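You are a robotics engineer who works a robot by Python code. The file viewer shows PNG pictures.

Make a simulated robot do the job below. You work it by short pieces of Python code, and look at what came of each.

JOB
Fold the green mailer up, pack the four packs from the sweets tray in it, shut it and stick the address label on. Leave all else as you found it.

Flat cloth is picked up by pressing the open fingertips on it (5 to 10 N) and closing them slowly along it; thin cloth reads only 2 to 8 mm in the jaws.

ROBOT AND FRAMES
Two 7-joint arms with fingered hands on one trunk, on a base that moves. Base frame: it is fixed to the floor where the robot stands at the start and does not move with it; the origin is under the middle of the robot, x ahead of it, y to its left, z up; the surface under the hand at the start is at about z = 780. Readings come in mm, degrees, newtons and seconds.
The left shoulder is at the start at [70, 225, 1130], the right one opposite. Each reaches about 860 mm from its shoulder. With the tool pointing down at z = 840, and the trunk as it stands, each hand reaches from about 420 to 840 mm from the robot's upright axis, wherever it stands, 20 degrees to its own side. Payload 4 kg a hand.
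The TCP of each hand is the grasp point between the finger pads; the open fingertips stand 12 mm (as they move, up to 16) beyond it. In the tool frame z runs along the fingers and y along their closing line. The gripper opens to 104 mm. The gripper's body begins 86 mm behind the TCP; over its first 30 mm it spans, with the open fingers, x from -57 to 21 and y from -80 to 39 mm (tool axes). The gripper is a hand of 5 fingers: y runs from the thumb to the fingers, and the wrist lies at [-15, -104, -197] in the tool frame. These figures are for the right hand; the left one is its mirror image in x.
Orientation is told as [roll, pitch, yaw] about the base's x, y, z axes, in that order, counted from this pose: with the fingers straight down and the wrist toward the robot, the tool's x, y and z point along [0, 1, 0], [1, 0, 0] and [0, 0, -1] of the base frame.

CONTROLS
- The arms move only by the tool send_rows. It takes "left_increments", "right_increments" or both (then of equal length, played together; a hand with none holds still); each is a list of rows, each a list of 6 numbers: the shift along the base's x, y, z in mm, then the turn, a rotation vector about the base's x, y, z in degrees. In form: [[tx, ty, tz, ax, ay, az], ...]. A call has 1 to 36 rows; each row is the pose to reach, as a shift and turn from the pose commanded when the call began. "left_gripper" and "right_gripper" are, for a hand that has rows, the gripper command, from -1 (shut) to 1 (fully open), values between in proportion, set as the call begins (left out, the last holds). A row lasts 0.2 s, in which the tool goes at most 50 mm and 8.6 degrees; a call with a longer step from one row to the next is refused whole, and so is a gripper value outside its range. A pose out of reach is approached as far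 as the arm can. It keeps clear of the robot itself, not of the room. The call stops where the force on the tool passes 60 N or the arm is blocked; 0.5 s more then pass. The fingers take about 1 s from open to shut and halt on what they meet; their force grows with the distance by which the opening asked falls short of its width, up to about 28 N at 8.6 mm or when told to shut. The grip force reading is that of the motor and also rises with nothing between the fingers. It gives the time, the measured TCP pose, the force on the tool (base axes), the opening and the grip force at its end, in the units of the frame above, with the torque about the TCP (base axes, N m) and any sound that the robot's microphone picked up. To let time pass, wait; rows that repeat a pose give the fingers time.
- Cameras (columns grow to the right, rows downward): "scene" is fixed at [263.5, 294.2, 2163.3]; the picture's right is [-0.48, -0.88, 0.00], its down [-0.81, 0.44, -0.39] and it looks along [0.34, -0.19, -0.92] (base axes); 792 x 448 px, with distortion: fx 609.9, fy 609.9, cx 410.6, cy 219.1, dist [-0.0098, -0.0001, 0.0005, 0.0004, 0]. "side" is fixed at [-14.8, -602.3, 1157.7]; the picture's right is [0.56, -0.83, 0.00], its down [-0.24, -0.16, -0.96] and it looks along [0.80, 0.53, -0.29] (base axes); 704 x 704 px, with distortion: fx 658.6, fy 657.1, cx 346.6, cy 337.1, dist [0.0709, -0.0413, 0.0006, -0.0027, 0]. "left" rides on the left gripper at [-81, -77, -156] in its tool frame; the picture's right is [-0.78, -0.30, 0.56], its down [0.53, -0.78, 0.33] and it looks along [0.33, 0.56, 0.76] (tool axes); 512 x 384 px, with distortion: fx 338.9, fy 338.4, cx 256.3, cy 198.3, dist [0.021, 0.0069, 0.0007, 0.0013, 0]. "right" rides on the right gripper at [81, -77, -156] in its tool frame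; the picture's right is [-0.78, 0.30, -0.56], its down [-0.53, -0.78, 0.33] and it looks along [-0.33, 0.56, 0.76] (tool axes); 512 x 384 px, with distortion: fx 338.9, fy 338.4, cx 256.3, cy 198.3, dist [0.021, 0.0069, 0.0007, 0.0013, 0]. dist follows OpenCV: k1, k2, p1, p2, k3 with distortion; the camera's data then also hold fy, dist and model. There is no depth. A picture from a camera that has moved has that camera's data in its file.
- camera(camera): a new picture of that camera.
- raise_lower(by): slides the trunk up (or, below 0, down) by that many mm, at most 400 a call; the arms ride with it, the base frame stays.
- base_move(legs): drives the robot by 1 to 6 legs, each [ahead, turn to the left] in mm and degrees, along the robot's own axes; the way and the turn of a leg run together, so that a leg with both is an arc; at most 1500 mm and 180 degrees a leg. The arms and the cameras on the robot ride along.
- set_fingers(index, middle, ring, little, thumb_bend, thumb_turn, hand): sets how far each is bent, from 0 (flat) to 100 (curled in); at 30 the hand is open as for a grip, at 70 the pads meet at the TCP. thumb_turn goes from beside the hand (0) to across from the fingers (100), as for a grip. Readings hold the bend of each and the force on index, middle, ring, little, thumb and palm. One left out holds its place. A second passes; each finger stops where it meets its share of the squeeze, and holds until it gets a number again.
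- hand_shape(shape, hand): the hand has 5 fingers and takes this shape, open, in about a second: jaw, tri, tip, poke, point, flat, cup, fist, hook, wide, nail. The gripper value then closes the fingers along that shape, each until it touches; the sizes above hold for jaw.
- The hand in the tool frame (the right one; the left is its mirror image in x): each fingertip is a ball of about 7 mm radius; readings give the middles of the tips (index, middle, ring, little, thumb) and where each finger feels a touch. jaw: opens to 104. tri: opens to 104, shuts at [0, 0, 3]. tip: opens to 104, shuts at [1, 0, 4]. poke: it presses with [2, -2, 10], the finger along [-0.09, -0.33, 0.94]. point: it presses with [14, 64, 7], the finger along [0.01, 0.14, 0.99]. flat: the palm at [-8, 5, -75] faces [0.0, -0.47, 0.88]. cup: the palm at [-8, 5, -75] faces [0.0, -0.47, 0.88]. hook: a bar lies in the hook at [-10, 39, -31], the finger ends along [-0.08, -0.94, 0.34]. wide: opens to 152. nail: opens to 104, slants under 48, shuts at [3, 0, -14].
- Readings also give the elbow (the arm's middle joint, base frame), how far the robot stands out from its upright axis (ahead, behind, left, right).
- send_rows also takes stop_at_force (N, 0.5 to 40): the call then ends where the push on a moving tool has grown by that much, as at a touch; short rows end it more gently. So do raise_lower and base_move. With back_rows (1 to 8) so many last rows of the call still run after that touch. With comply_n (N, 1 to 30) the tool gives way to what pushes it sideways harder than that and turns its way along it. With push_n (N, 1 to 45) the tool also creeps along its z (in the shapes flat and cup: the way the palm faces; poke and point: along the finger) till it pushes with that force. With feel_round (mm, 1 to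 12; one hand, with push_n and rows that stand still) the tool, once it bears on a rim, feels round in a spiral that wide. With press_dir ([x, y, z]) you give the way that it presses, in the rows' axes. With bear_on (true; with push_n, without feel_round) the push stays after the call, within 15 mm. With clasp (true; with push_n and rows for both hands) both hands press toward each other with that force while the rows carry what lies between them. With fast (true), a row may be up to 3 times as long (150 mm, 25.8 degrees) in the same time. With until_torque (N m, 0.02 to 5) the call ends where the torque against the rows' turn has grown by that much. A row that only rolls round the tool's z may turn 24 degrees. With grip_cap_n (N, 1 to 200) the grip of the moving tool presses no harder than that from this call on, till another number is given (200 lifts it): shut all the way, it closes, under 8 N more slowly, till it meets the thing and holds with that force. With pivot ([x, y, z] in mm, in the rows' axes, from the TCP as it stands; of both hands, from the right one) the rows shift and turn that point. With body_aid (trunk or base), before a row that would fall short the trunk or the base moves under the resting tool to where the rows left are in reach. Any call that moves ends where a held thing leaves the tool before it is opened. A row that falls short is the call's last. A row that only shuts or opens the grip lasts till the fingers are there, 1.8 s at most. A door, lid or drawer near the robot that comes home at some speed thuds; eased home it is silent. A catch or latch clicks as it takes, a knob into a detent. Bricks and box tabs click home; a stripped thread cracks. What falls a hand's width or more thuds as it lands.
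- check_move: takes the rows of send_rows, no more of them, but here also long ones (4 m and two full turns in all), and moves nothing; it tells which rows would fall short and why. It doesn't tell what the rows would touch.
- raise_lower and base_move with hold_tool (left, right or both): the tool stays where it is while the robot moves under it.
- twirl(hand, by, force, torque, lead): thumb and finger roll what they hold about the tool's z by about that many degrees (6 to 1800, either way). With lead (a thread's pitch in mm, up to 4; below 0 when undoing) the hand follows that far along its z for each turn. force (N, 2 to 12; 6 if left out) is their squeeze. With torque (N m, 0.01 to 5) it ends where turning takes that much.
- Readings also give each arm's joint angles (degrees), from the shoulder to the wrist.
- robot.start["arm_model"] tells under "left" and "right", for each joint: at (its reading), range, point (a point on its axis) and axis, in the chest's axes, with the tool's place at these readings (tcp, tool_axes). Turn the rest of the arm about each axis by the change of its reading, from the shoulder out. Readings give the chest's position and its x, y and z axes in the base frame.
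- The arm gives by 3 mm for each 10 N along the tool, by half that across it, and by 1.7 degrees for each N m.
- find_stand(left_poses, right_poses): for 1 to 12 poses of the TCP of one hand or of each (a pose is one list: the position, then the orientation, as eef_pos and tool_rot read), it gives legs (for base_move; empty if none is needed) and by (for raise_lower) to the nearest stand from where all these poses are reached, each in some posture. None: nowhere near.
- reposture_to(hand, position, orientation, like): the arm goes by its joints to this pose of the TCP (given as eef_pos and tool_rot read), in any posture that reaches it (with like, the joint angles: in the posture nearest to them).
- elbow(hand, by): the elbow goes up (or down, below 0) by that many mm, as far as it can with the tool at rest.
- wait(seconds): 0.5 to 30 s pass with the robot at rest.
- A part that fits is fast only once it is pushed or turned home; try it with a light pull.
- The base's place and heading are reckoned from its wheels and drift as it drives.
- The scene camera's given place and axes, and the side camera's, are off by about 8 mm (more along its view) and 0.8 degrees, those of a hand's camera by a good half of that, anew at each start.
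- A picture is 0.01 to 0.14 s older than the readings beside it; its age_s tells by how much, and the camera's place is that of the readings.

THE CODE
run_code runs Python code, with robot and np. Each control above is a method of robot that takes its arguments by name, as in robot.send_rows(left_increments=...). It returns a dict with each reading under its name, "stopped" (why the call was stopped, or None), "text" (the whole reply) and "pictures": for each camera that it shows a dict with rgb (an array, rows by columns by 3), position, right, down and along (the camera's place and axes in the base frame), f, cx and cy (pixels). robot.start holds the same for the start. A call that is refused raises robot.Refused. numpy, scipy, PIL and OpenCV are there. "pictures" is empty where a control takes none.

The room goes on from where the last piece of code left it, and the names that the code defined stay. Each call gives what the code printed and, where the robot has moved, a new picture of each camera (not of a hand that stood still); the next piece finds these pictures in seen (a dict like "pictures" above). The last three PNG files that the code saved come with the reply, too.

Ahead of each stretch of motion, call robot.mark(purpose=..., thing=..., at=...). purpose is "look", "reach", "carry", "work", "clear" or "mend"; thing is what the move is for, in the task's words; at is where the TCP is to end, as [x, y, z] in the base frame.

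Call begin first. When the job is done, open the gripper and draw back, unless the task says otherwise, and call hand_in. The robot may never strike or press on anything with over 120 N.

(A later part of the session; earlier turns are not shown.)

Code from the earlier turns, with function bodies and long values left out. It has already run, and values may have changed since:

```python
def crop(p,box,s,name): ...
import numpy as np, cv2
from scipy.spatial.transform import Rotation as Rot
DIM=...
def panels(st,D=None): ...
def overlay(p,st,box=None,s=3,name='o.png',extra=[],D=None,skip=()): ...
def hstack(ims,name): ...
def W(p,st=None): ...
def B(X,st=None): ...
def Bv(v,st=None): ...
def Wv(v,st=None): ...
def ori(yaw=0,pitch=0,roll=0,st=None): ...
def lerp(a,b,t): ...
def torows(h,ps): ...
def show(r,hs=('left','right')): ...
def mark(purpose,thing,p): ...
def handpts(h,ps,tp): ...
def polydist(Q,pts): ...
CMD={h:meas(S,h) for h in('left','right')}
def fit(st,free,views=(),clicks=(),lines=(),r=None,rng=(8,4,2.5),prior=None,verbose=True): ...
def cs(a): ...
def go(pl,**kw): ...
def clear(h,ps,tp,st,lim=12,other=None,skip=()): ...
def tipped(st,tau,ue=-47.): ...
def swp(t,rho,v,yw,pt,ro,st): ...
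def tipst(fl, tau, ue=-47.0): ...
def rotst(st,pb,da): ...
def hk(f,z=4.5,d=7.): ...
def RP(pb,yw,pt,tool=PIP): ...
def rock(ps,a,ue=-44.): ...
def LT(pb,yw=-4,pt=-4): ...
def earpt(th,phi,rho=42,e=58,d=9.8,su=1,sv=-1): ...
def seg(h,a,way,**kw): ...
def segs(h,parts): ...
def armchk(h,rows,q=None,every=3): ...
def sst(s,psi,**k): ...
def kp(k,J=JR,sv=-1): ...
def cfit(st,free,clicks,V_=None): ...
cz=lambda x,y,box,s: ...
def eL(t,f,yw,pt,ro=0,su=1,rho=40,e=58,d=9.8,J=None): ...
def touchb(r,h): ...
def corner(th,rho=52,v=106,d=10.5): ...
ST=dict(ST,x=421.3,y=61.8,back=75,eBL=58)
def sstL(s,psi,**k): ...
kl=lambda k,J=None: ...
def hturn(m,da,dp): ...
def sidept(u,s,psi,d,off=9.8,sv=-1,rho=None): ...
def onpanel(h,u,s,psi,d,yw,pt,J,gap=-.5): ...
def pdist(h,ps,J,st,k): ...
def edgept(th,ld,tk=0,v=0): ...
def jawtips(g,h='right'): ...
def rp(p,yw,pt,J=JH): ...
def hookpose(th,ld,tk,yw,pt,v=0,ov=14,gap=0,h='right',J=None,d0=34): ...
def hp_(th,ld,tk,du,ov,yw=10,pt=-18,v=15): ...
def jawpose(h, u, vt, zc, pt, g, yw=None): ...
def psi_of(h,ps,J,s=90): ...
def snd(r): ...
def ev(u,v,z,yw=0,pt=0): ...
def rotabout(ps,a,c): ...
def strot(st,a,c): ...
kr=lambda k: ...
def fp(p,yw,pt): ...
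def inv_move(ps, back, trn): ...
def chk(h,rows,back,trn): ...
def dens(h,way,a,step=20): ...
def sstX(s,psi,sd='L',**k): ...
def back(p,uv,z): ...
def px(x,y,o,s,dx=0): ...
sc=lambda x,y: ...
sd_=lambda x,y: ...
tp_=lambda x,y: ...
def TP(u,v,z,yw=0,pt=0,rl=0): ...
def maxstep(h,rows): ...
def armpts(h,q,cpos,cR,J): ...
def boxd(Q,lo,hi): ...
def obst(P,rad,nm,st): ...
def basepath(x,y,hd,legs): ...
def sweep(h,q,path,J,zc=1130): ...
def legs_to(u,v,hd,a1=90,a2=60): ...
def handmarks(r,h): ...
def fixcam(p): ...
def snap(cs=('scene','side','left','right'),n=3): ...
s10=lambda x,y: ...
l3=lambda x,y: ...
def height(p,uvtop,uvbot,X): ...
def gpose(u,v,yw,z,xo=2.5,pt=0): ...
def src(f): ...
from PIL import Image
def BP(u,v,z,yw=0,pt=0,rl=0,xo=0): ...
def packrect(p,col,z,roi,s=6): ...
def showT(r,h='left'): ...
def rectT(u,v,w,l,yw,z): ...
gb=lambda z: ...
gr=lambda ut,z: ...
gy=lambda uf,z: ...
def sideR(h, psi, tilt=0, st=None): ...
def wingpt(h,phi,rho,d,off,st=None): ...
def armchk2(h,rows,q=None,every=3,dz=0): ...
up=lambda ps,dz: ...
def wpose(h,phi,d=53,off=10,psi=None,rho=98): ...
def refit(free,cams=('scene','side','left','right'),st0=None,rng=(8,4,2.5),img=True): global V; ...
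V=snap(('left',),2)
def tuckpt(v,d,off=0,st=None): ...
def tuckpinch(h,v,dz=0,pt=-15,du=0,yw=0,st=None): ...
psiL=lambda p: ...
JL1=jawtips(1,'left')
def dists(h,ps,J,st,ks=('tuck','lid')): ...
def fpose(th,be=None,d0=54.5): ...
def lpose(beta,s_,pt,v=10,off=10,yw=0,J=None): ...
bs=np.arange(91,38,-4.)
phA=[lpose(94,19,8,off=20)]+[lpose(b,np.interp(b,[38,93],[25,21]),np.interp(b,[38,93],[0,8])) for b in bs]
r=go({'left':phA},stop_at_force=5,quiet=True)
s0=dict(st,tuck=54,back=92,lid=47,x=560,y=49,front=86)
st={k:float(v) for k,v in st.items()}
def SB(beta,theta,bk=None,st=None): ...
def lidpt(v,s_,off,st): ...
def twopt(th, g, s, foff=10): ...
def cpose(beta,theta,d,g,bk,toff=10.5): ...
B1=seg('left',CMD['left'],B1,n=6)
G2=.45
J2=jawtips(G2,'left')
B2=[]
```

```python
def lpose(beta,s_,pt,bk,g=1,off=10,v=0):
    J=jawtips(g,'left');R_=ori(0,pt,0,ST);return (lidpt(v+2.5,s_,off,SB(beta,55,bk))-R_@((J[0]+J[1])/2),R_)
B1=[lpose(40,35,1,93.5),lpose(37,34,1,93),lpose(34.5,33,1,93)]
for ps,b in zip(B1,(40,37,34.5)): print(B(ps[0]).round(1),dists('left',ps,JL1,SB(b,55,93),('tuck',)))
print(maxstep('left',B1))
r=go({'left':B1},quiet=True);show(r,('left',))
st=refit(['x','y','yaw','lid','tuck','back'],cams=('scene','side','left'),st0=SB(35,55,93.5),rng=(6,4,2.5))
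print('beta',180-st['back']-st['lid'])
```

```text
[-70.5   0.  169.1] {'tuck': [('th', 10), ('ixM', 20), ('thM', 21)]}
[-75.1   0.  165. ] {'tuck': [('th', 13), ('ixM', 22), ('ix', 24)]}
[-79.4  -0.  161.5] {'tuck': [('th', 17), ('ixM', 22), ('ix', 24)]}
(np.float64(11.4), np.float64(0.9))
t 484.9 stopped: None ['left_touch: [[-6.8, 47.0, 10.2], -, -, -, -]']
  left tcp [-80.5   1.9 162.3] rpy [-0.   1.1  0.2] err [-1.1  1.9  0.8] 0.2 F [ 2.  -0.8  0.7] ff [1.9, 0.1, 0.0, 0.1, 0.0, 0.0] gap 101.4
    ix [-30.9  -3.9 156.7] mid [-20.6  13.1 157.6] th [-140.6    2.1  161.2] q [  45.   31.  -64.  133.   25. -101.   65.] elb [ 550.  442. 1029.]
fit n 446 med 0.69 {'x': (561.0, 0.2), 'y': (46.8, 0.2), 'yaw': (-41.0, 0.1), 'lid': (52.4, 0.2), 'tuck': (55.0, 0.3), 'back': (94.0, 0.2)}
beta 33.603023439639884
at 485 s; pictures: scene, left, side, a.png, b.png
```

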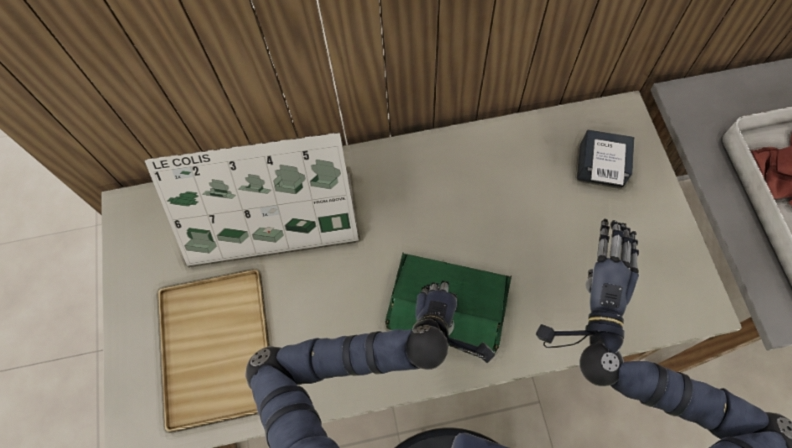

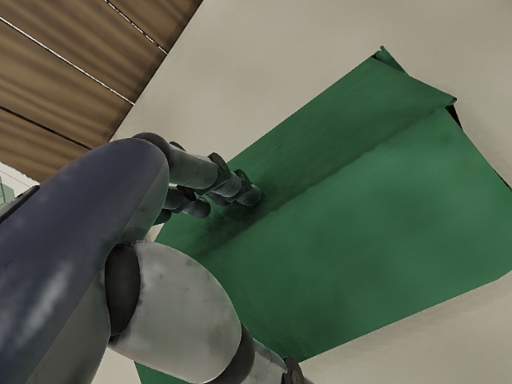

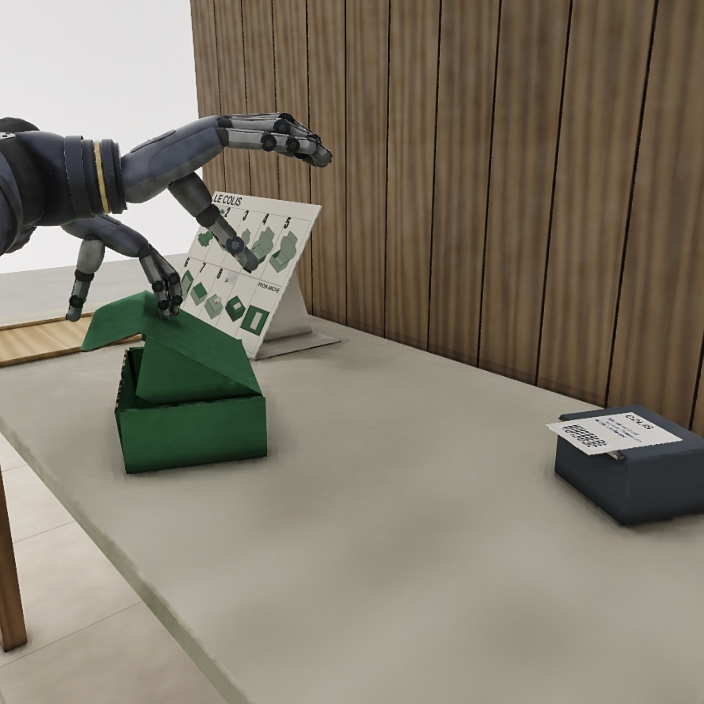

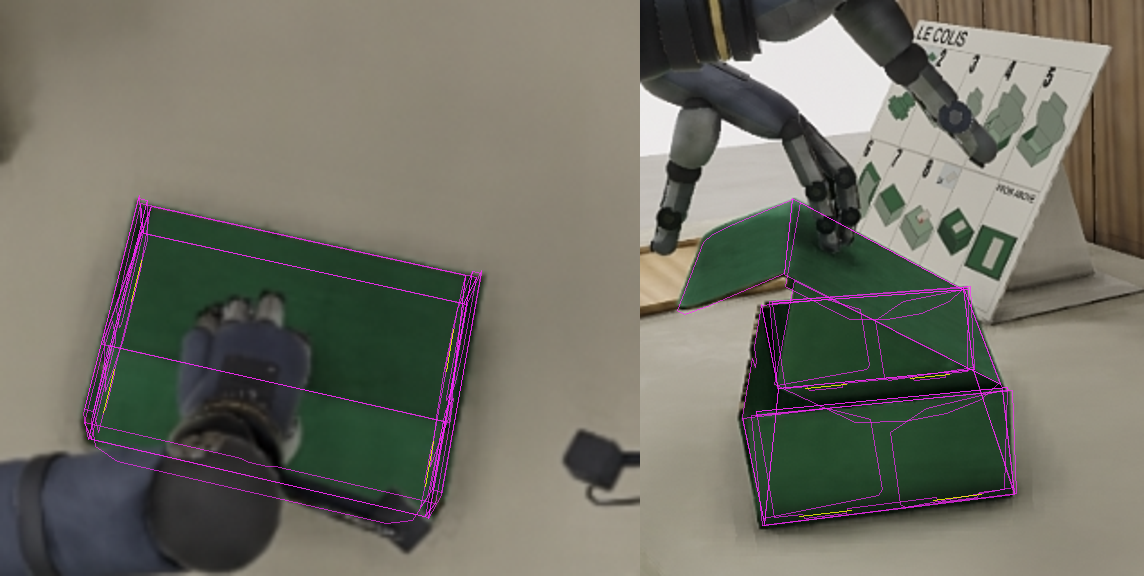

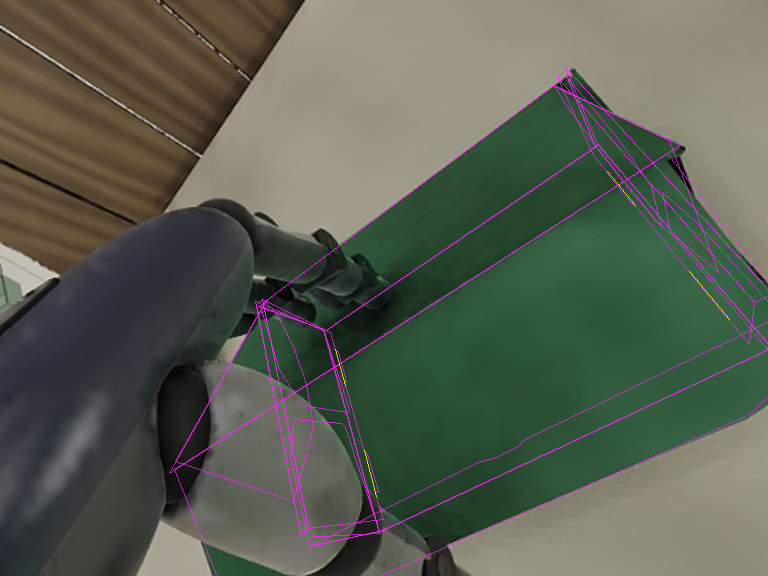

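```python
ST.update(st)
B2=[]
for be,t,bk in ((34,55,93.5),(34.5,62,93),(35,69,92),(35,76,91),(35.5,83,90),(36,90,89),(36,96,88.5),(36,102,88)):
    ps,s_,pt=cpose(be,t,57,G2,bk);B2.append(ps)
B2=[lerp(CMD['left'],up(B2[0],2),.6)]+B2;print(maxstep('left',B2))
mark('work','green mailer (tuck flap)',B2[-1][0])
r=go({'left':B2},left_gripper=G2,stop_at_force=8,quiet=True);show(r,('left',));print(touchb(r,'left') if 'left_touch' in r else None,r['left_torque'])
st=refit(['x','y','yaw','lid','tuck','back'],cams=('scene','side','left'),st0=SB(34,97,89),rng=(10,5,2.5))
print('beta',180-st['back']-st['lid'])
```

```text
(np.float64(8.2), np.float64(3.3))
t 487.6 stopped: None ['left_touch: [-, [10.9, 37.9, 8.0], -, -, [0.9, -39.0, 6.0]]']
  left tcp [-34.4   0.1 137.2] rpy [ -0.  -13.1   0.1] err [-1.2  0.3  0.5] 0.4 F [-2.  -0.7  2.1] ff [0.1, 0.4, 0.1, 0.0, 2.6, 0.0] gap 71.8
    ix [ 10.6  -6.  143.5] mid [  8.7  10.9 142.9] th [-76.4   0.  124.6] q [ 41.  34. -70. 128.   5. -87.  67.] elb [ 534.  460. 1021.]
[None, array([  4.3,  11. , 138. ]), None, None, array([-71. ,   0.9, 122.5])] [0.06, 0.07, 0.01]
fit n 458 med 0.9 {'x': (566.5, 0.2), 'y': (41.7, 0.2), 'yaw': (-39.8, 0.1), 'lid': (51.1, 0.2), 'tuck': (100.2, 0.3), 'back': (92.8, 0.2)}
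beta 36.040112248993644
at 488 s; pictures: scene, left, side, a.png, b.png
```

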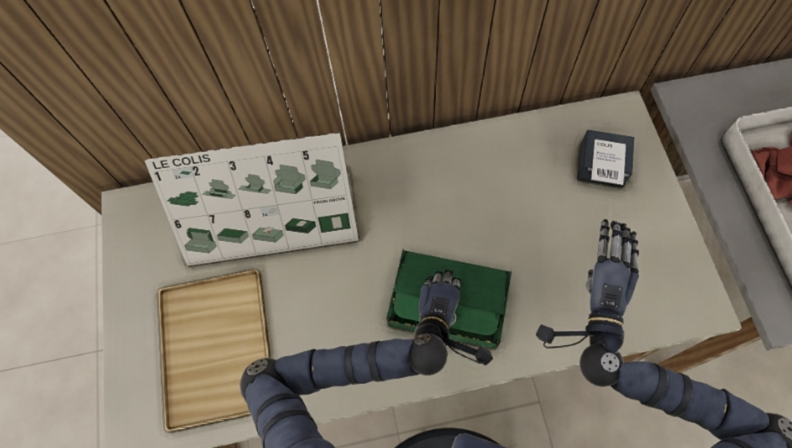

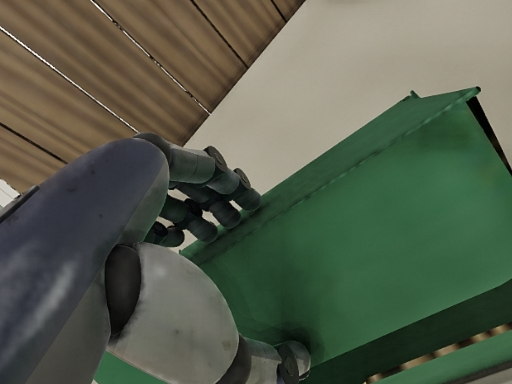

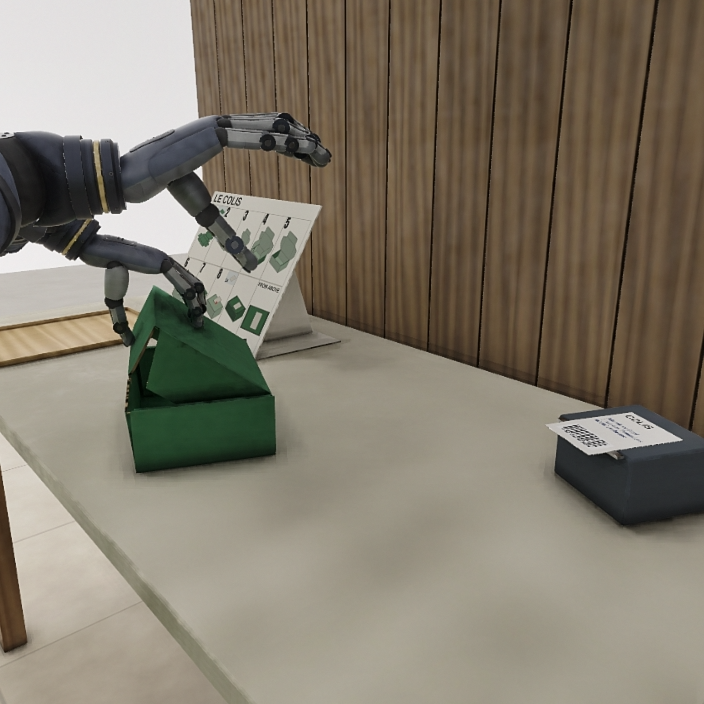

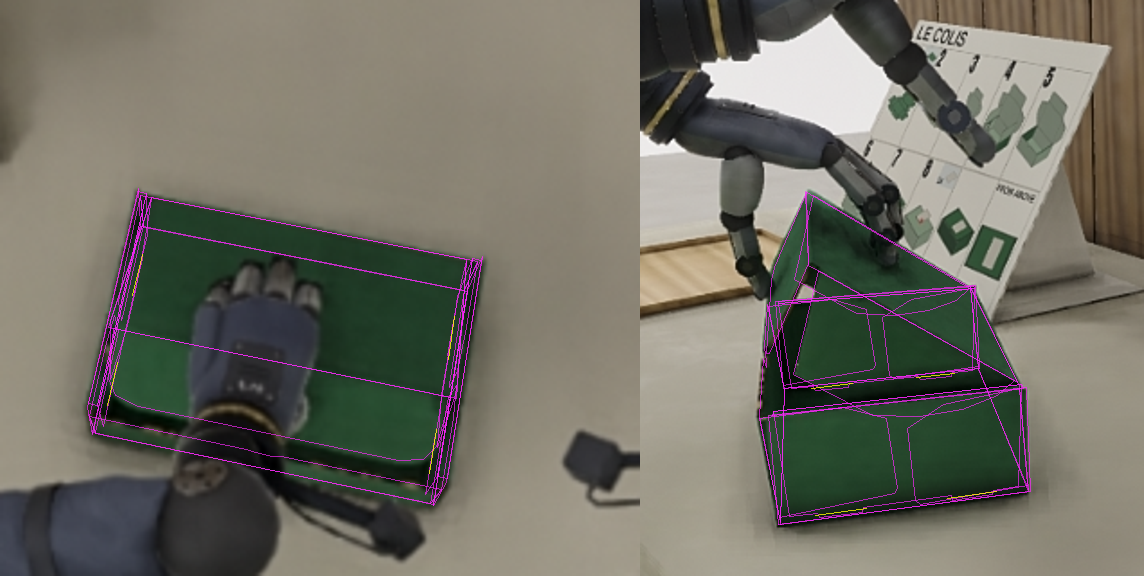

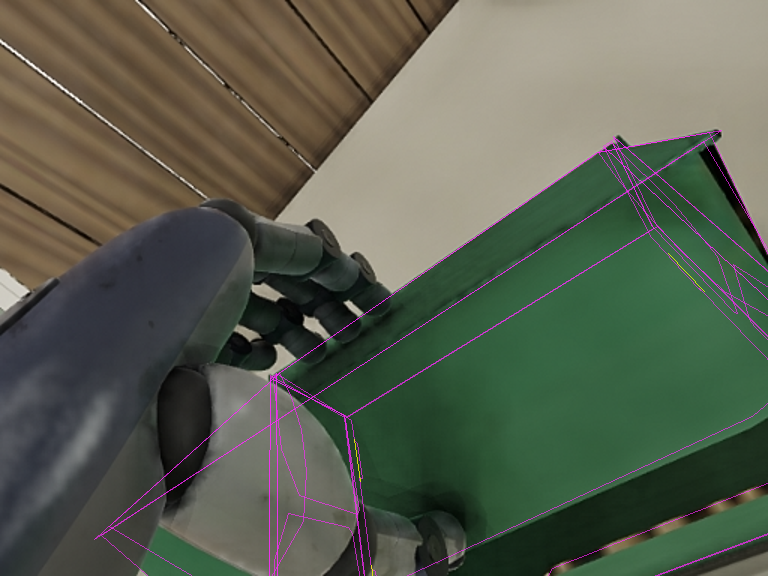

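```python
ST.update(st)
C1=[]
for be,t,bk in ((35,104,92.5),(33,107,92.5),(31,109,92.5)):
    ps,s_,pt=cpose(be,t,58,G2,bk,toff=9.5);C1.append(ps);print(B(ps[0]).round(1),s_,round(pt,1),dists('left',ps,J2,SB(be,t,bk),('tuck','lid','front')))
print(B(CMD['left'][0]).round(1),maxstep('left',C1))
r=go({'left':C1},stop_at_force=8,quiet=True);show(r,('left',));print(touchb(r,'left') if 'left_touch' in r else None,r['left_torque'])
st=refit(['x','y','yaw','lid','tuck','back','front'],cams=('scene','side','left'),st0=SB(31,106,92.5),rng=(8,4,2.5))
print('beta',180-st['back']-st['lid'],'tip',B(tuckpt(0,72,0,st),st))
```

```text
[-38.2  -0.2 132.7] 63.0 -15.2 {'tuck': [('th', 0), ('thM', 13), ('thP', 32)], 'lid': [('mid', 0), ('ix', 1), ('ring', 3)], 'front': [('th', 37), ('thM', 54), ('thP', 82)]}
[-37.2  -0.2 126.9] 66.5 -16.8 {'tuck': [('th', 0), ('thM', 12), ('thP', 29)], 'lid': [('mid', 0), ('ix', 1), ('ring', 3)], 'front': [('th', 30), ('thM', 47), ('thP', 74)]}
[-36.8  -0.2 121.9] 68.75 -18.6 {'tuck': [('th', 0), ('thM', 11), ('thP', 28)], 'lid': [('mid', 0), ('ix', 1), ('ring', 3)], 'front': [('th', 25), ('thM', 41), ('thP', 68)]}
[-40.6   0.9 136.7] (np.float64(5.8), np.float64(2.0))
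t 488.7 stopped: stopped in row 3 (left hand): the held thing left the tool; the commanded pose is now the measured one ['left_touch: [-, -, -, -, [-0.3, -44.1, 8.1]]']
  left tcp [-38.8   1.  135.5] rpy [  0.  -14.9  -0.2] err [-0.3 -0.1  0.4] 0.2 F [-1.4 -0.7  1.2] ff [0.0, 0.0, 0.0, 0.1, 2.3, 0.0] gap 77.2
    ix [  5.9  -5.2 143.2] mid [  5.8  12.  143.5] th [-84.7   1.6 120.4] q [ 40.  33. -70. 128.   1. -86.  68.] elb [ 536.  462. 1016.]
[None, None, None, None, array([-79.3,   0.9, 116.3])] [0.09, 0.06, -0.04]
fit n 433 med 0.87 {'x': (578.5, 0.5), 'y': (32.8, 0.5), 'yaw': (-39.6, 0.1), 'lid': (49.4, 0.5), 'tuck': (93.1, 0.2), 'back': (97.9, 0.5), 'front': (72.0, 0.7)}
beta 32.647908170457846 tip [-98.34  -0.    99.82]
at 489 s; pictures: scene, left, side, a.png, b.png
```

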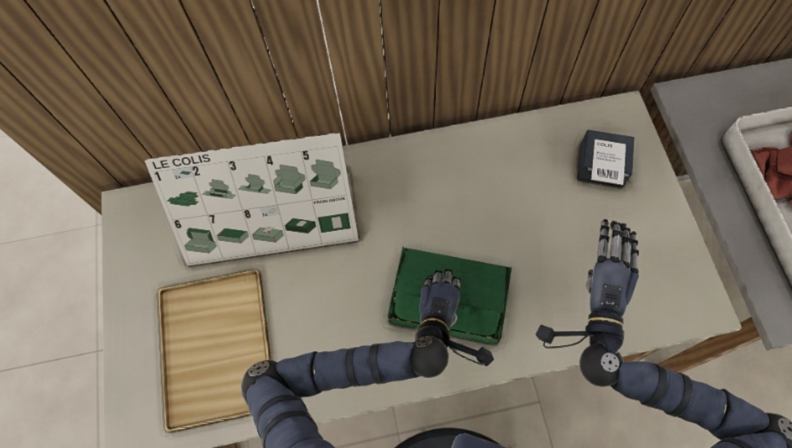

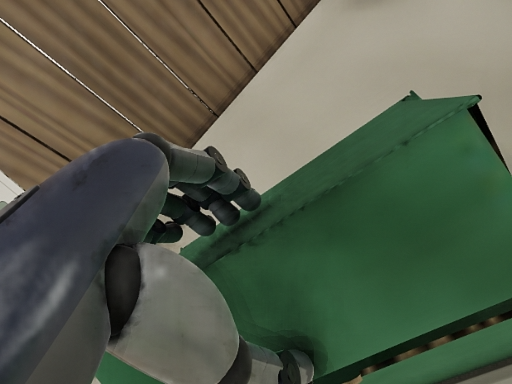

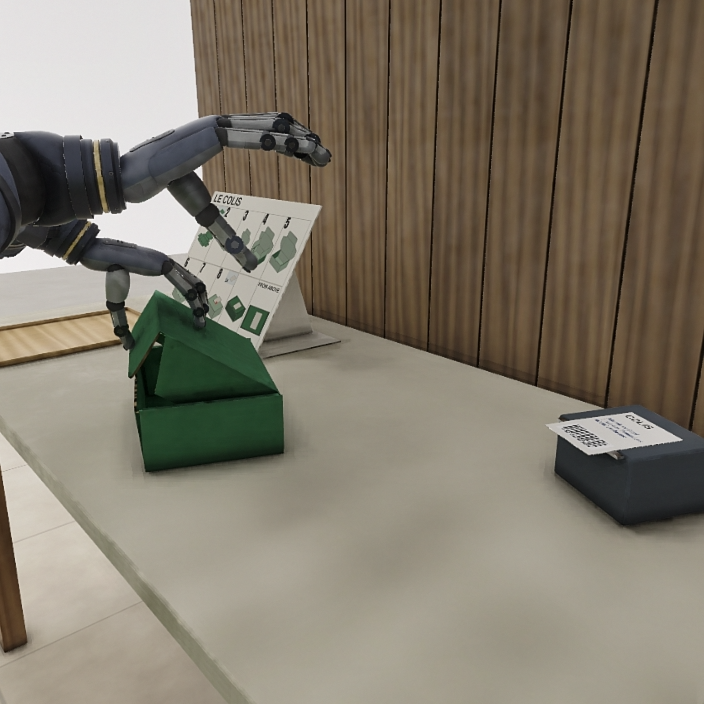

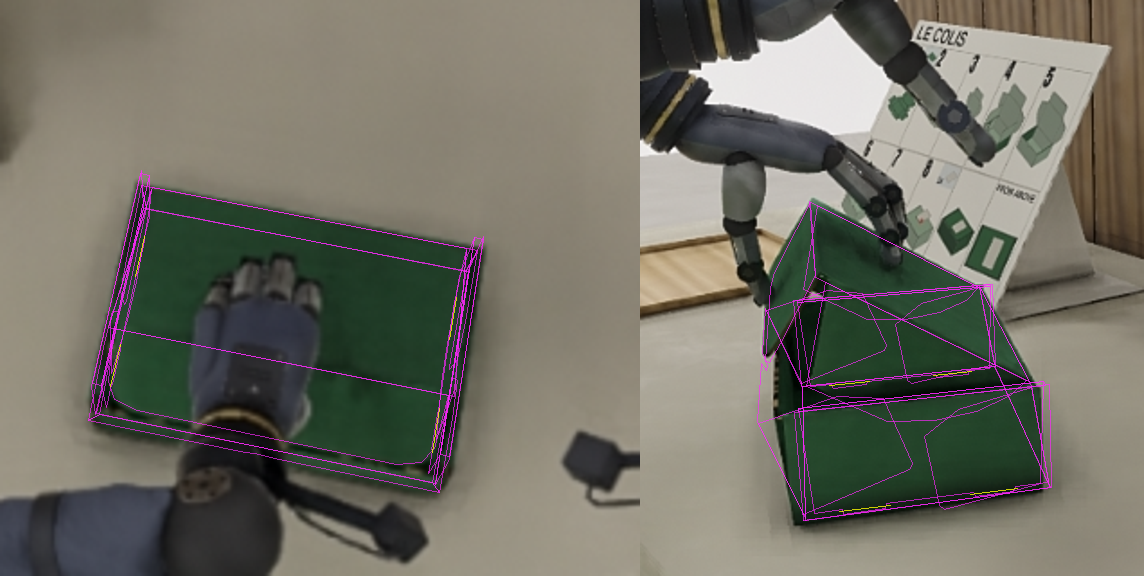

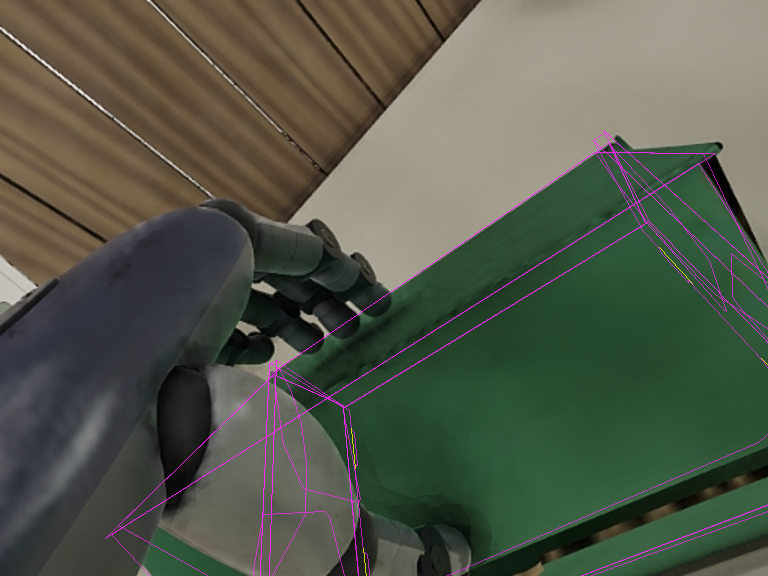

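```python
s0=dict(SB(33,93,93.5),x=573,y=36.5,yaw=-39.7,front=85)
st=fit(s0,['x','y','yaw','lid','tuck','back'],[V[c] for c in ('scene','side','left')],rng=(4,3,2));st={k:float(v) for k,v in st.items()}
print('beta',180-st['back']-st['lid'],'tip',B(tuckpt(0,72,0,st),st))
hstack([overlay(V['scene'],st,(370,230,530,370),5,None),overlay(V['side'],st,(90,250,310,490),3.2,None)],'a.png')
ST.update(st);show(r)
JRb=jawtips(.3,'right')
def bstop(du,dz=0,v=-22,yw=80,rl=-12):
    R_=ori(yw,0,0,ST);R_=Rot.from_rotvec(Wv([0,1,0])*np.radians(-rl)).as_matrix()@R_
    return (W([84.5+7+du,v,28+dz],ST)-R_@JRb[0],R_)
ps=bstop(0);print(Bv(ps[1][:,2]),[B(ps[0]+ps[1]@t).round() for t in JRb])
print(dists('right',ps,JRb,ST,('back','lid','sR','base')),clear('right',ps,JRb,ST,lim=25,other=('left',CMD['left'],J2)))
cr=CMD['right']
wayR=[(W([120,-230,250],ST),lerp(cr,ps,.45)[1]),(W([140,-140,140],ST),lerp(cr,ps,.9)[1]),bstop(28,35),bstop(10,2)]
rowsR=seg('right',cr,wayR,step=36,dang=6.3);print(len(rowsR),maxstep('right',rowsR))
for b in rowsR: print(B(b[0]).round(),clear('right',b,JRb,ST,lim=25,other=('left',CMD['left'],J2)))
print(robot.check_move(right_increments=torows('right',rowsR))['text'][:300])
q=armchk2('right',rowsR)
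```

```text
fit n 413 med 0.72 {'x': (573.0, 0.1), 'y': (37.9, 0.1), 'yaw': (-39.3, 0.1), 'lid': (55.2, 0.2), 'tuck': (93.4, 0.2), 'back': (92.5, 0.2)}
beta 32.32024532850617 tip [-90.91  -0.    99.37]
t 488.7 stopped: stopped in row 3 (left hand): the held thing left the tool; the commanded pose is now the measured one ['left_touch: [-, -, -, -, [-0.3, -44.1, 8.1]]']
  left tcp [-46.2   0.2 135.5] rpy [  0.  -14.9  -0.7] err [-0.3 -0.1  0.4] 0.2 F [-1.4 -0.6  1.2] ff [0.0, 0.0, 0.0, 0.1, 2.3, 0.0] gap 77.2
    ix [ -1.6  -6.5 143.2] mid [ -1.6  10.7 143.5] th [-92.1   1.1 120.4] q [ 40.  33. -70. 128.   1. -86.  68.] elb [ 536.  462. 1016.]
  right tcp [  60.5 -265.2  314.2] rpy [  0.  -54.9  -0.5] err [-1.1 -1.1  2.2] 0.4 F [ 0.1 -0.1 -0.7] ff [0.0, 0.0, 0.0, 0.0, 0.0, 0.0] gap 95.9
    ix [  95.1 -259.5  358.7] mid [  96.9 -276.3  358.5] th [  29.1 -264.8  266.7] q [ 39.  57. -60. 139. -29. -82.  81.] elb [  30. -267. 1085.]
[-0.21  0.   -0.98] [array([ 92., -22.,  28.]), array([107., -25.,  24.]), array([123., -27.,  24.]), array([143., -28.,  34.]), array([  83., -104.,   30.])]
{'back': [('th', -7), ('thM', -4), ('thP', 0)], 'lid': [('thP', 1), ('thM', 3), ('ixP', 9)], 'sR': [('thP', 4), ('thM', 7), ('th', 11)], 'base': [('th', 23), ('ix', 23), ('mid', 28)]} ['th-base:23', 'th-back:-7', 'thP-eBR:6', 'thP-sR:4', 'thP-tR:1', 'thP-iR:2', 'thP-lid:1', 'thP-wR:4', 'mid-table:19']
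21 (np.float64(32.0), np.float64(7.0))
[  66. -263.  309.] []
[  72. -261.  305.] []
[  78. -258.  300.] []
[  85. -255.  294.] []
[  92. -251.  287.] []
[ 100. -246.  278.] []
[ 107. -240.  268.] []
[ 115. -234.  257.] []
[ 123. -227.  245.] []
[ 129. -218.  231.] []
[ 134. -205.  216.] []
[ 137. -191.  198.] []
[ 139. -176.  181.] []
[ 140. -160.  163.] []
[ 140. -146.  146.] []
[ 138. -125.  126.] []
[ 133. -100.  106.] []
[126. -79.  88.] []
[119. -63.  68.] ['th-back:24']
[110. -60.  49.] ['th-back:14', 'thM-eBR:24', 'thM-sR:22', 'thM-tR:21', 'thM-iR:20', 'thM-lid:19', 'thM-wR:23']
[101. -63.  34.] ['th-back:4', 'thM-eBR:14', 'thP-sR:12', 'thP-tR:11', 'thM-iR:11', 'thP-lid:11', 'thP-wR:14', 'mid-table:21']
every row is in reach
right fingertips at the last pose, as now bent (base frame): [[648.0, -33.0, 815.0], [659.0, -44.0, 810.0], [670.0, -57.0, 811.0], [682.0, -72.0, 825.0], [567.0, -111.0, 819.0]]
r 0 [ 40.  58. -60. 138. -26. -78.  81.] e 0.0 0.0 elb(box) [-228. -583.  311.] lim 6
r 3 [ 45.  64. -59. 134. -10. -61.  76.] e 0.0 0.0 elb(box) [-233. -601.  342.] lim 10
r 6 [ 55.  66. -64. 124.  16. -42.  59.] e 0.0 0.0 elb(box) [-223. -604.  368.] lim 20
r 9 [ 70.  60. -78. 107.  59. -32.  19.] e 0.0 0.0 elb(box) [-184. -581.  391.] lim 37
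r 12 [ 71.  46. -77.  87.  93. -43. -20.] e 0.0 0.0 elb(box) [-133. -521.  373.] lim 57
r 15 [ 70.  29. -77.  63. 103. -58. -40.] e 0.0 0.0 elb(box) [ -95. -431.  350.] lim 52
r 18 [ 68.  14. -79.  46. 105. -61. -48.] e 0.0 0.0 elb(box) [ -87. -350.  328.] lim 37
r 20 [ 64.  15. -79.  48. 104. -58. -48.] e 0.0 0.0 elb(box) [ -95. -355.  309.] lim 38
at 489 s; pictures: scene, side, a.png
```

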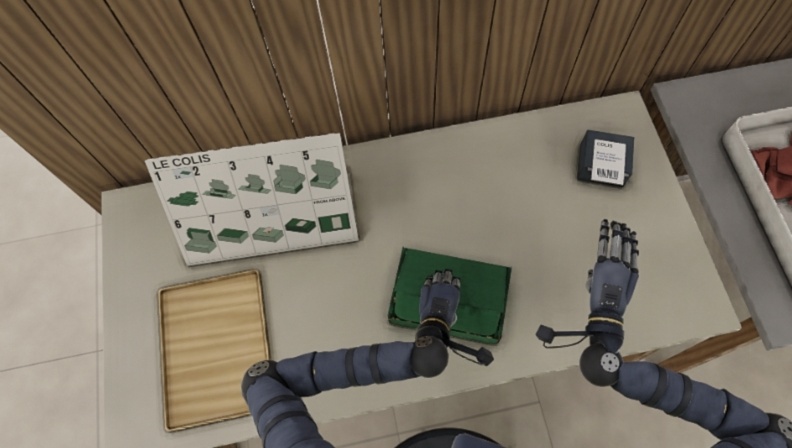

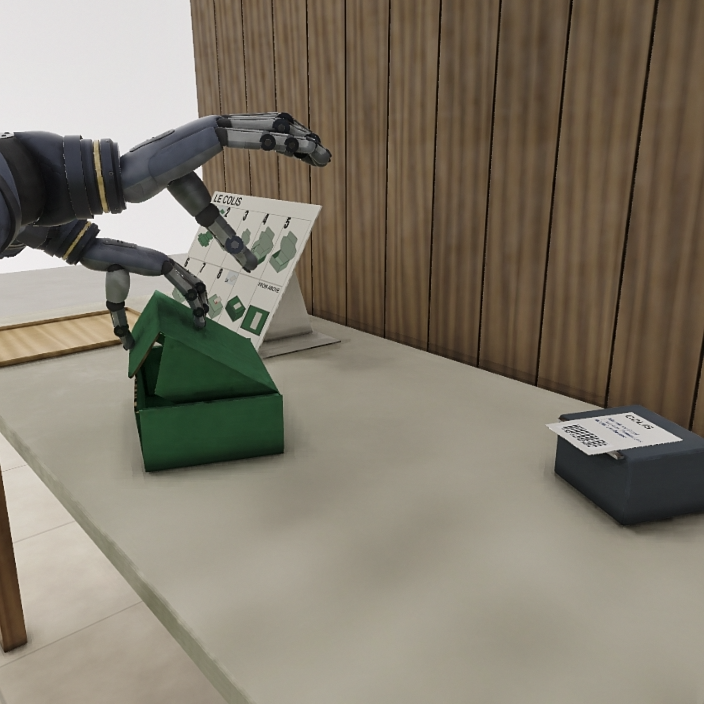

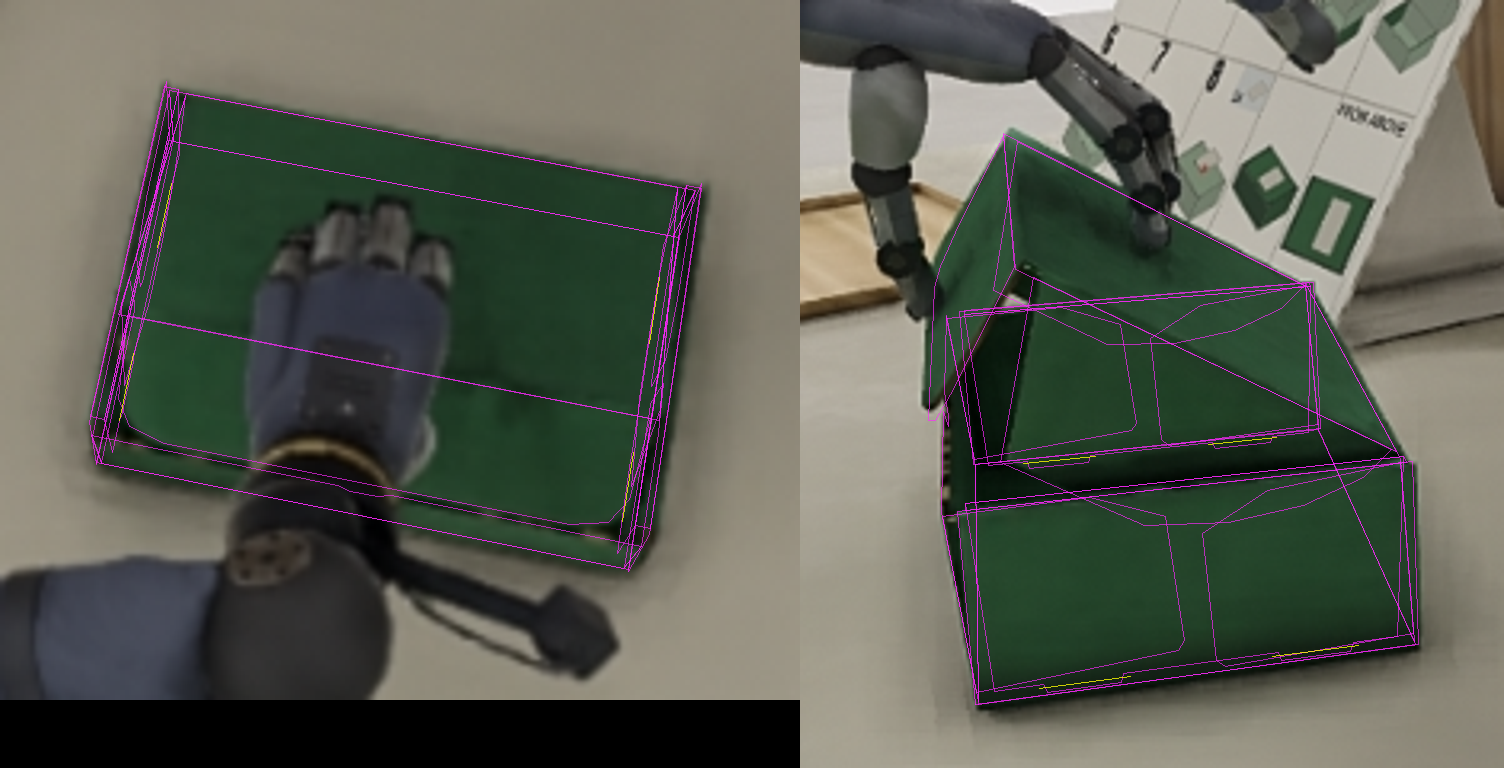

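```python
bs_=lambda du,dz=0:bstop(du,dz,v=-22,yw=87,rl=-12)
ps=bs_(0);print([B(ps[0]+ps[1]@t).round() for t in JRb],dists('right',ps,JRb,ST,('back','lid','sR')))
wayR=[(W([120,-230,250],ST),lerp(cr,ps,.45)[1]),(W([138,-140,140],ST),lerp(cr,ps,.9)[1]),bs_(26,35),bs_(10,2),bs_(1)]
rowsR=seg('right',cr,wayR,step=36,dang=6.5);print(len(rowsR),maxstep('right',rowsR))
ck=robot.check_move(right_increments=torows('right',rowsR))['text'];print(ck[:100])
if 'every row' in ck:
    mark('reach','green mailer (back wall)',ps[0])
    r=go({'right':rowsR},right_gripper=.3,quiet=True);show(r);print(touchb(r,'right') if 'right_touch' in r else None)
    st=refit(['x','y','yaw','lid','tuck','back'],rng=(5,3,2))
    print('beta',180-st['back']-st['lid'],'tip',B(tuckpt(0,72,0,st),st))
```

```text
[array([ 92., -22.,  28.]), array([108., -23.,  24.]), array([124., -23.,  24.]), array([143., -22.,  33.]), array([  93., -104.,   28.])] {'back': [('ix', 2), ('ixM', 2), ('th', 3)], 'lid': [('ixP', 9), ('thP', 11), ('ixM', 12)], 'sR': [('thP', 11), ('thM', 13), ('th', 15)]}
22 (np.float64(33.0), np.float64(7.0))
every row is in reach
right fingertips at the last pose, as now bent (base frame): [[639.0, -25.0, 8
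  resynced right
t 493.6 stopped: None ['left_touch: [-, -, -, -, [-0.2, -40.8, 8.1]]']
  left tcp [-46.7   0.  135.6] rpy [  0.  -14.9  -0.7] err [-0.8 -0.3  0.5] 0.2 F [-1.9 -0.1  1.2] ff [0.1, 0.1, 0.0, 0.1, 2.4, 0.0] gap 74.9
    ix [ -2.1  -6.6 143.3] mid [ -2.1  10.6 143.6] th [-90.6   0.9 120.7] q [ 40.  33. -70. 128.   2. -86.  68.] elb [ 534.  461. 1015.]
  right tcp [ 95.1 -61.5  33.3] rpy [12.1  0.7 87.3] err [0. 0. 0.] 0.0 F [-0.8 -0.1 -0.5] ff [0.0, 0.0, 0.1, 0.0, 0.0, 0.0] gap 69.5
    ix [ 90.1 -19.6  29.3] mid [106.6 -20.9  27.4] th [  91.6 -101.6   31.3] q [ 67.  13. -87.  44. 115. -59. -59.] elb [ 286. -172. 1103.]
None
fit n 427 med 0.77 {'x': (573.5, 0.1), 'y': (37.1, 0.1), 'yaw': (-39.3, 0.1), 'lid': (55.4, 0.2), 'tuck': (93.9, 0.2), 'back': (92.2, 0.1)}
beta 32.472808125142386 tip [-89.72   0.    99.48]
at 494 s; pictures: scene, right, side, a.png, b.png
```

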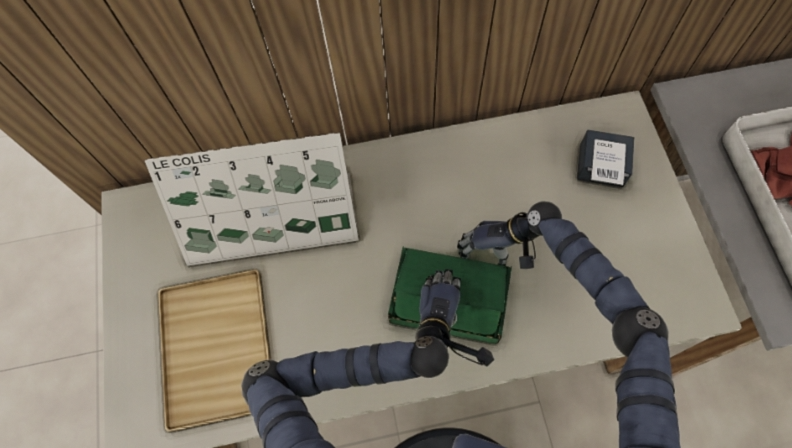

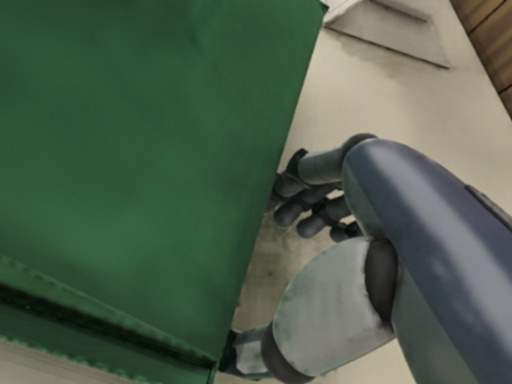

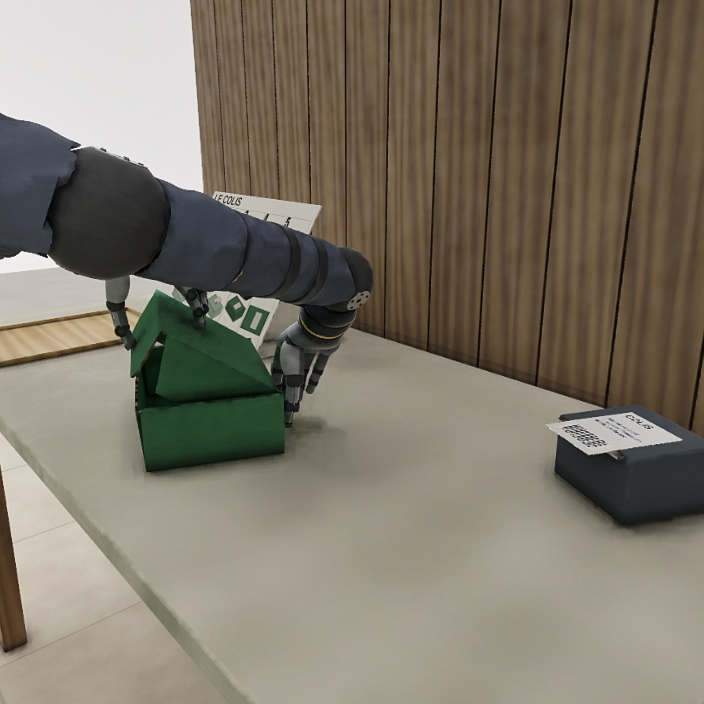

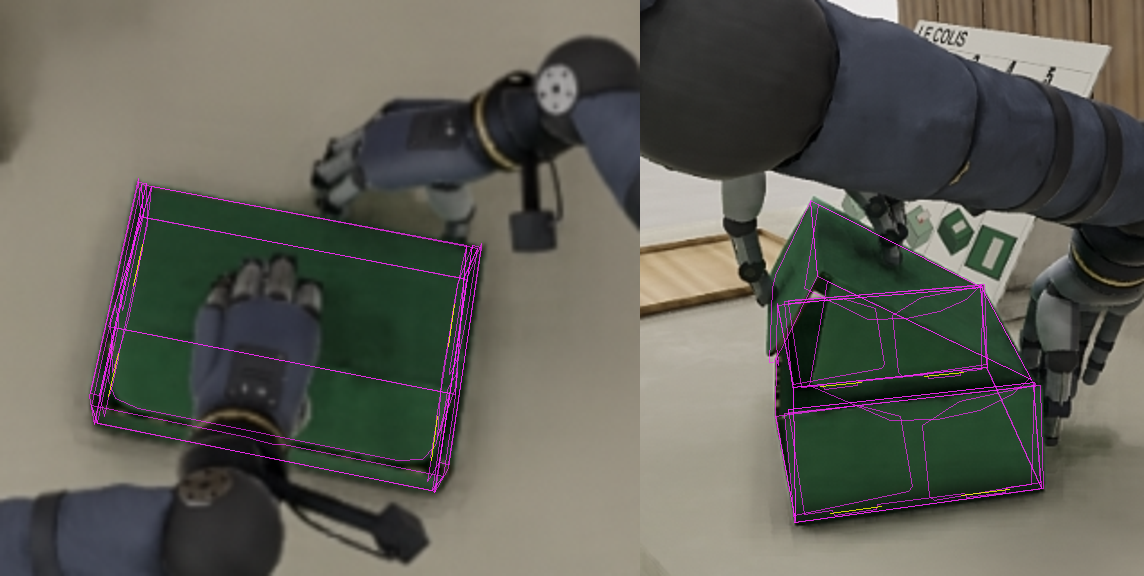

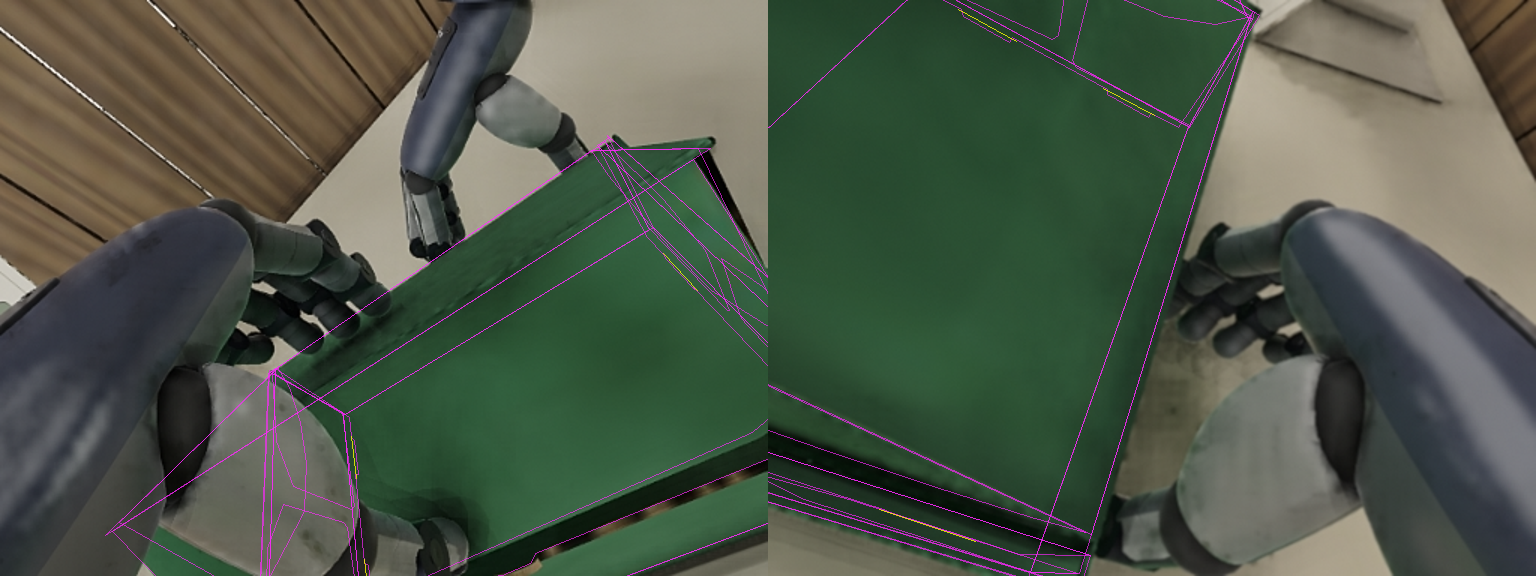

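```python
ST.update(st)
C1=[]
for be,t,bk in ((32,99,92),(31.5,104,92),(30,108,92),(28,109,92),(26.5,109,92)):
    ps,s_,pt=cpose(be,t,55,G2,bk,toff=9);C1.append(ps);print(B(ps[0]).round(1),s_,round(pt,1),dists('left',ps,J2,SB(be,t,bk),('tuck','lid','front')))
print(B(CMD['left'][0]).round(1),maxstep('left',C1),clear('left',C1[-1],J2,SB(26.5,109,92),lim=20,other=('right',CMD['right'],JRb),skip=('lid','tuck')))
mark('work','green mailer (tuck flap and lid)',C1[-1][0])
r=go({'left':C1},stop_at_force=8,quiet=True);show(r);print(touchb(r,'left') if 'left_touch' in r else None,r['left_torque'])
st=refit(['x','y','yaw','lid','tuck','back'],st0=SB(27,105,91),rng=(6,4,2.5))
print('beta',180-st['back']-st['lid'],'tip',B(tuckpt(0,72,0,st),st))
```

```text
[-42.3  -0.2 129.7] 61.0 -15.5 {'tuck': [('th', -1), ('thM', 13), ('thP', 33)], 'lid': [('mid', 0), ('ix', 1), ('ring', 3)], 'front': [('th', 33), ('thM', 51), ('thP', 79)]}
[-38.4  -0.2 126.1] 66.0 -15.8 {'tuck': [('th', -1), ('thM', 12), ('thP', 29)], 'lid': [('mid', 0), ('ix', 1), ('ring', 3)], 'front': [('th', 30), ('thM', 47), ('thP', 75)]}
[-35.9  -0.2 121.1] 70.5 -16.8 {'tuck': [('th', -1), ('thM', 10), ('thP', 26)], 'lid': [('mid', 0), ('ix', 1), ('ring', 3)], 'front': [('th', 25), ('thM', 42), ('thP', 68)]}
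[-36.5  -0.2 116.7] 71.5 -18.7 {'tuck': [('th', -1), ('thM', 10), ('thP', 25)], 'lid': [('mid', 0), ('ix', 1), ('ring', 3)], 'front': [('th', 20), ('thM', 36), ('thP', 62)]}
[-37.4  -0.2 113.7] 71.5 -20.2 {'tuck': [('th', -1), ('thM', 10), ('thP', 25)], 'lid': [('mid', 0), ('ix', 1), ('ring', 3)], 'front': [('th', 17), ('thM', 31), ('thP', 58)]}
[-46.9   0.5 135.1] (np.float64(7.2), np.float64(1.9)) ['th-front:17']
t 495.2 stopped: None ['left_touch: [-, -, -, -, [1.1, -41.0, 5.9]]', 'right_touch: [[10.7, 38.1, 5.3], -, -, -, -]']
  left tcp [-40.3  -1.3 114.6] rpy [ -0.1 -19.9  -0.2] err [-2.9 -1.1  0.9] 0.4 F [-3.4  2.4  1.7] ff [0.1, 0.0, 0.1, 0.0, 3.4, 0.0] gap 75.5
    ix [  3.5  -7.6 126.1] mid [  3.4   9.6 126.5] th [-83.    0.4  95.9] q [ 36.  33. -73. 125.  -8. -81.  71.] elb [ 521.  470. 1004.]
  right tcp [ 95.6 -63.8  33.8] rpy [12.1  0.7 87.2] err [ 1.5 -2.6  0.5] 0.1 F [1.7 0.1 0.5] ff [1.4, 0.1, 0.0, 0.0, 0.3, 0.0] gap 62.3
    ix [ 90.  -26.1  30.7] mid [107.3 -24.8  27.5] th [  92.8 -100.5   31. ] q [ 67.  13. -87.  44. 115. -60. -59.] elb [ 287. -175. 1108.]
[None, None, None, None, array([-76.9,  -0.1,  95.1])] [0.15, 0.12, -0.05]
fit n 436 med 0.88 {'x': (578.3, 0.2), 'y': (31.8, 0.2), 'yaw': (-40.0, 0.1), 'lid': (58.5, 0.3), 'tuck': (102.3, 0.3), 'back': (94.5, 0.2)}
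beta 26.98111514352862 tip [-84.31   0.    79.7 ]
at 495 s; pictures: scene, right, left, side, a.png, b.png
```

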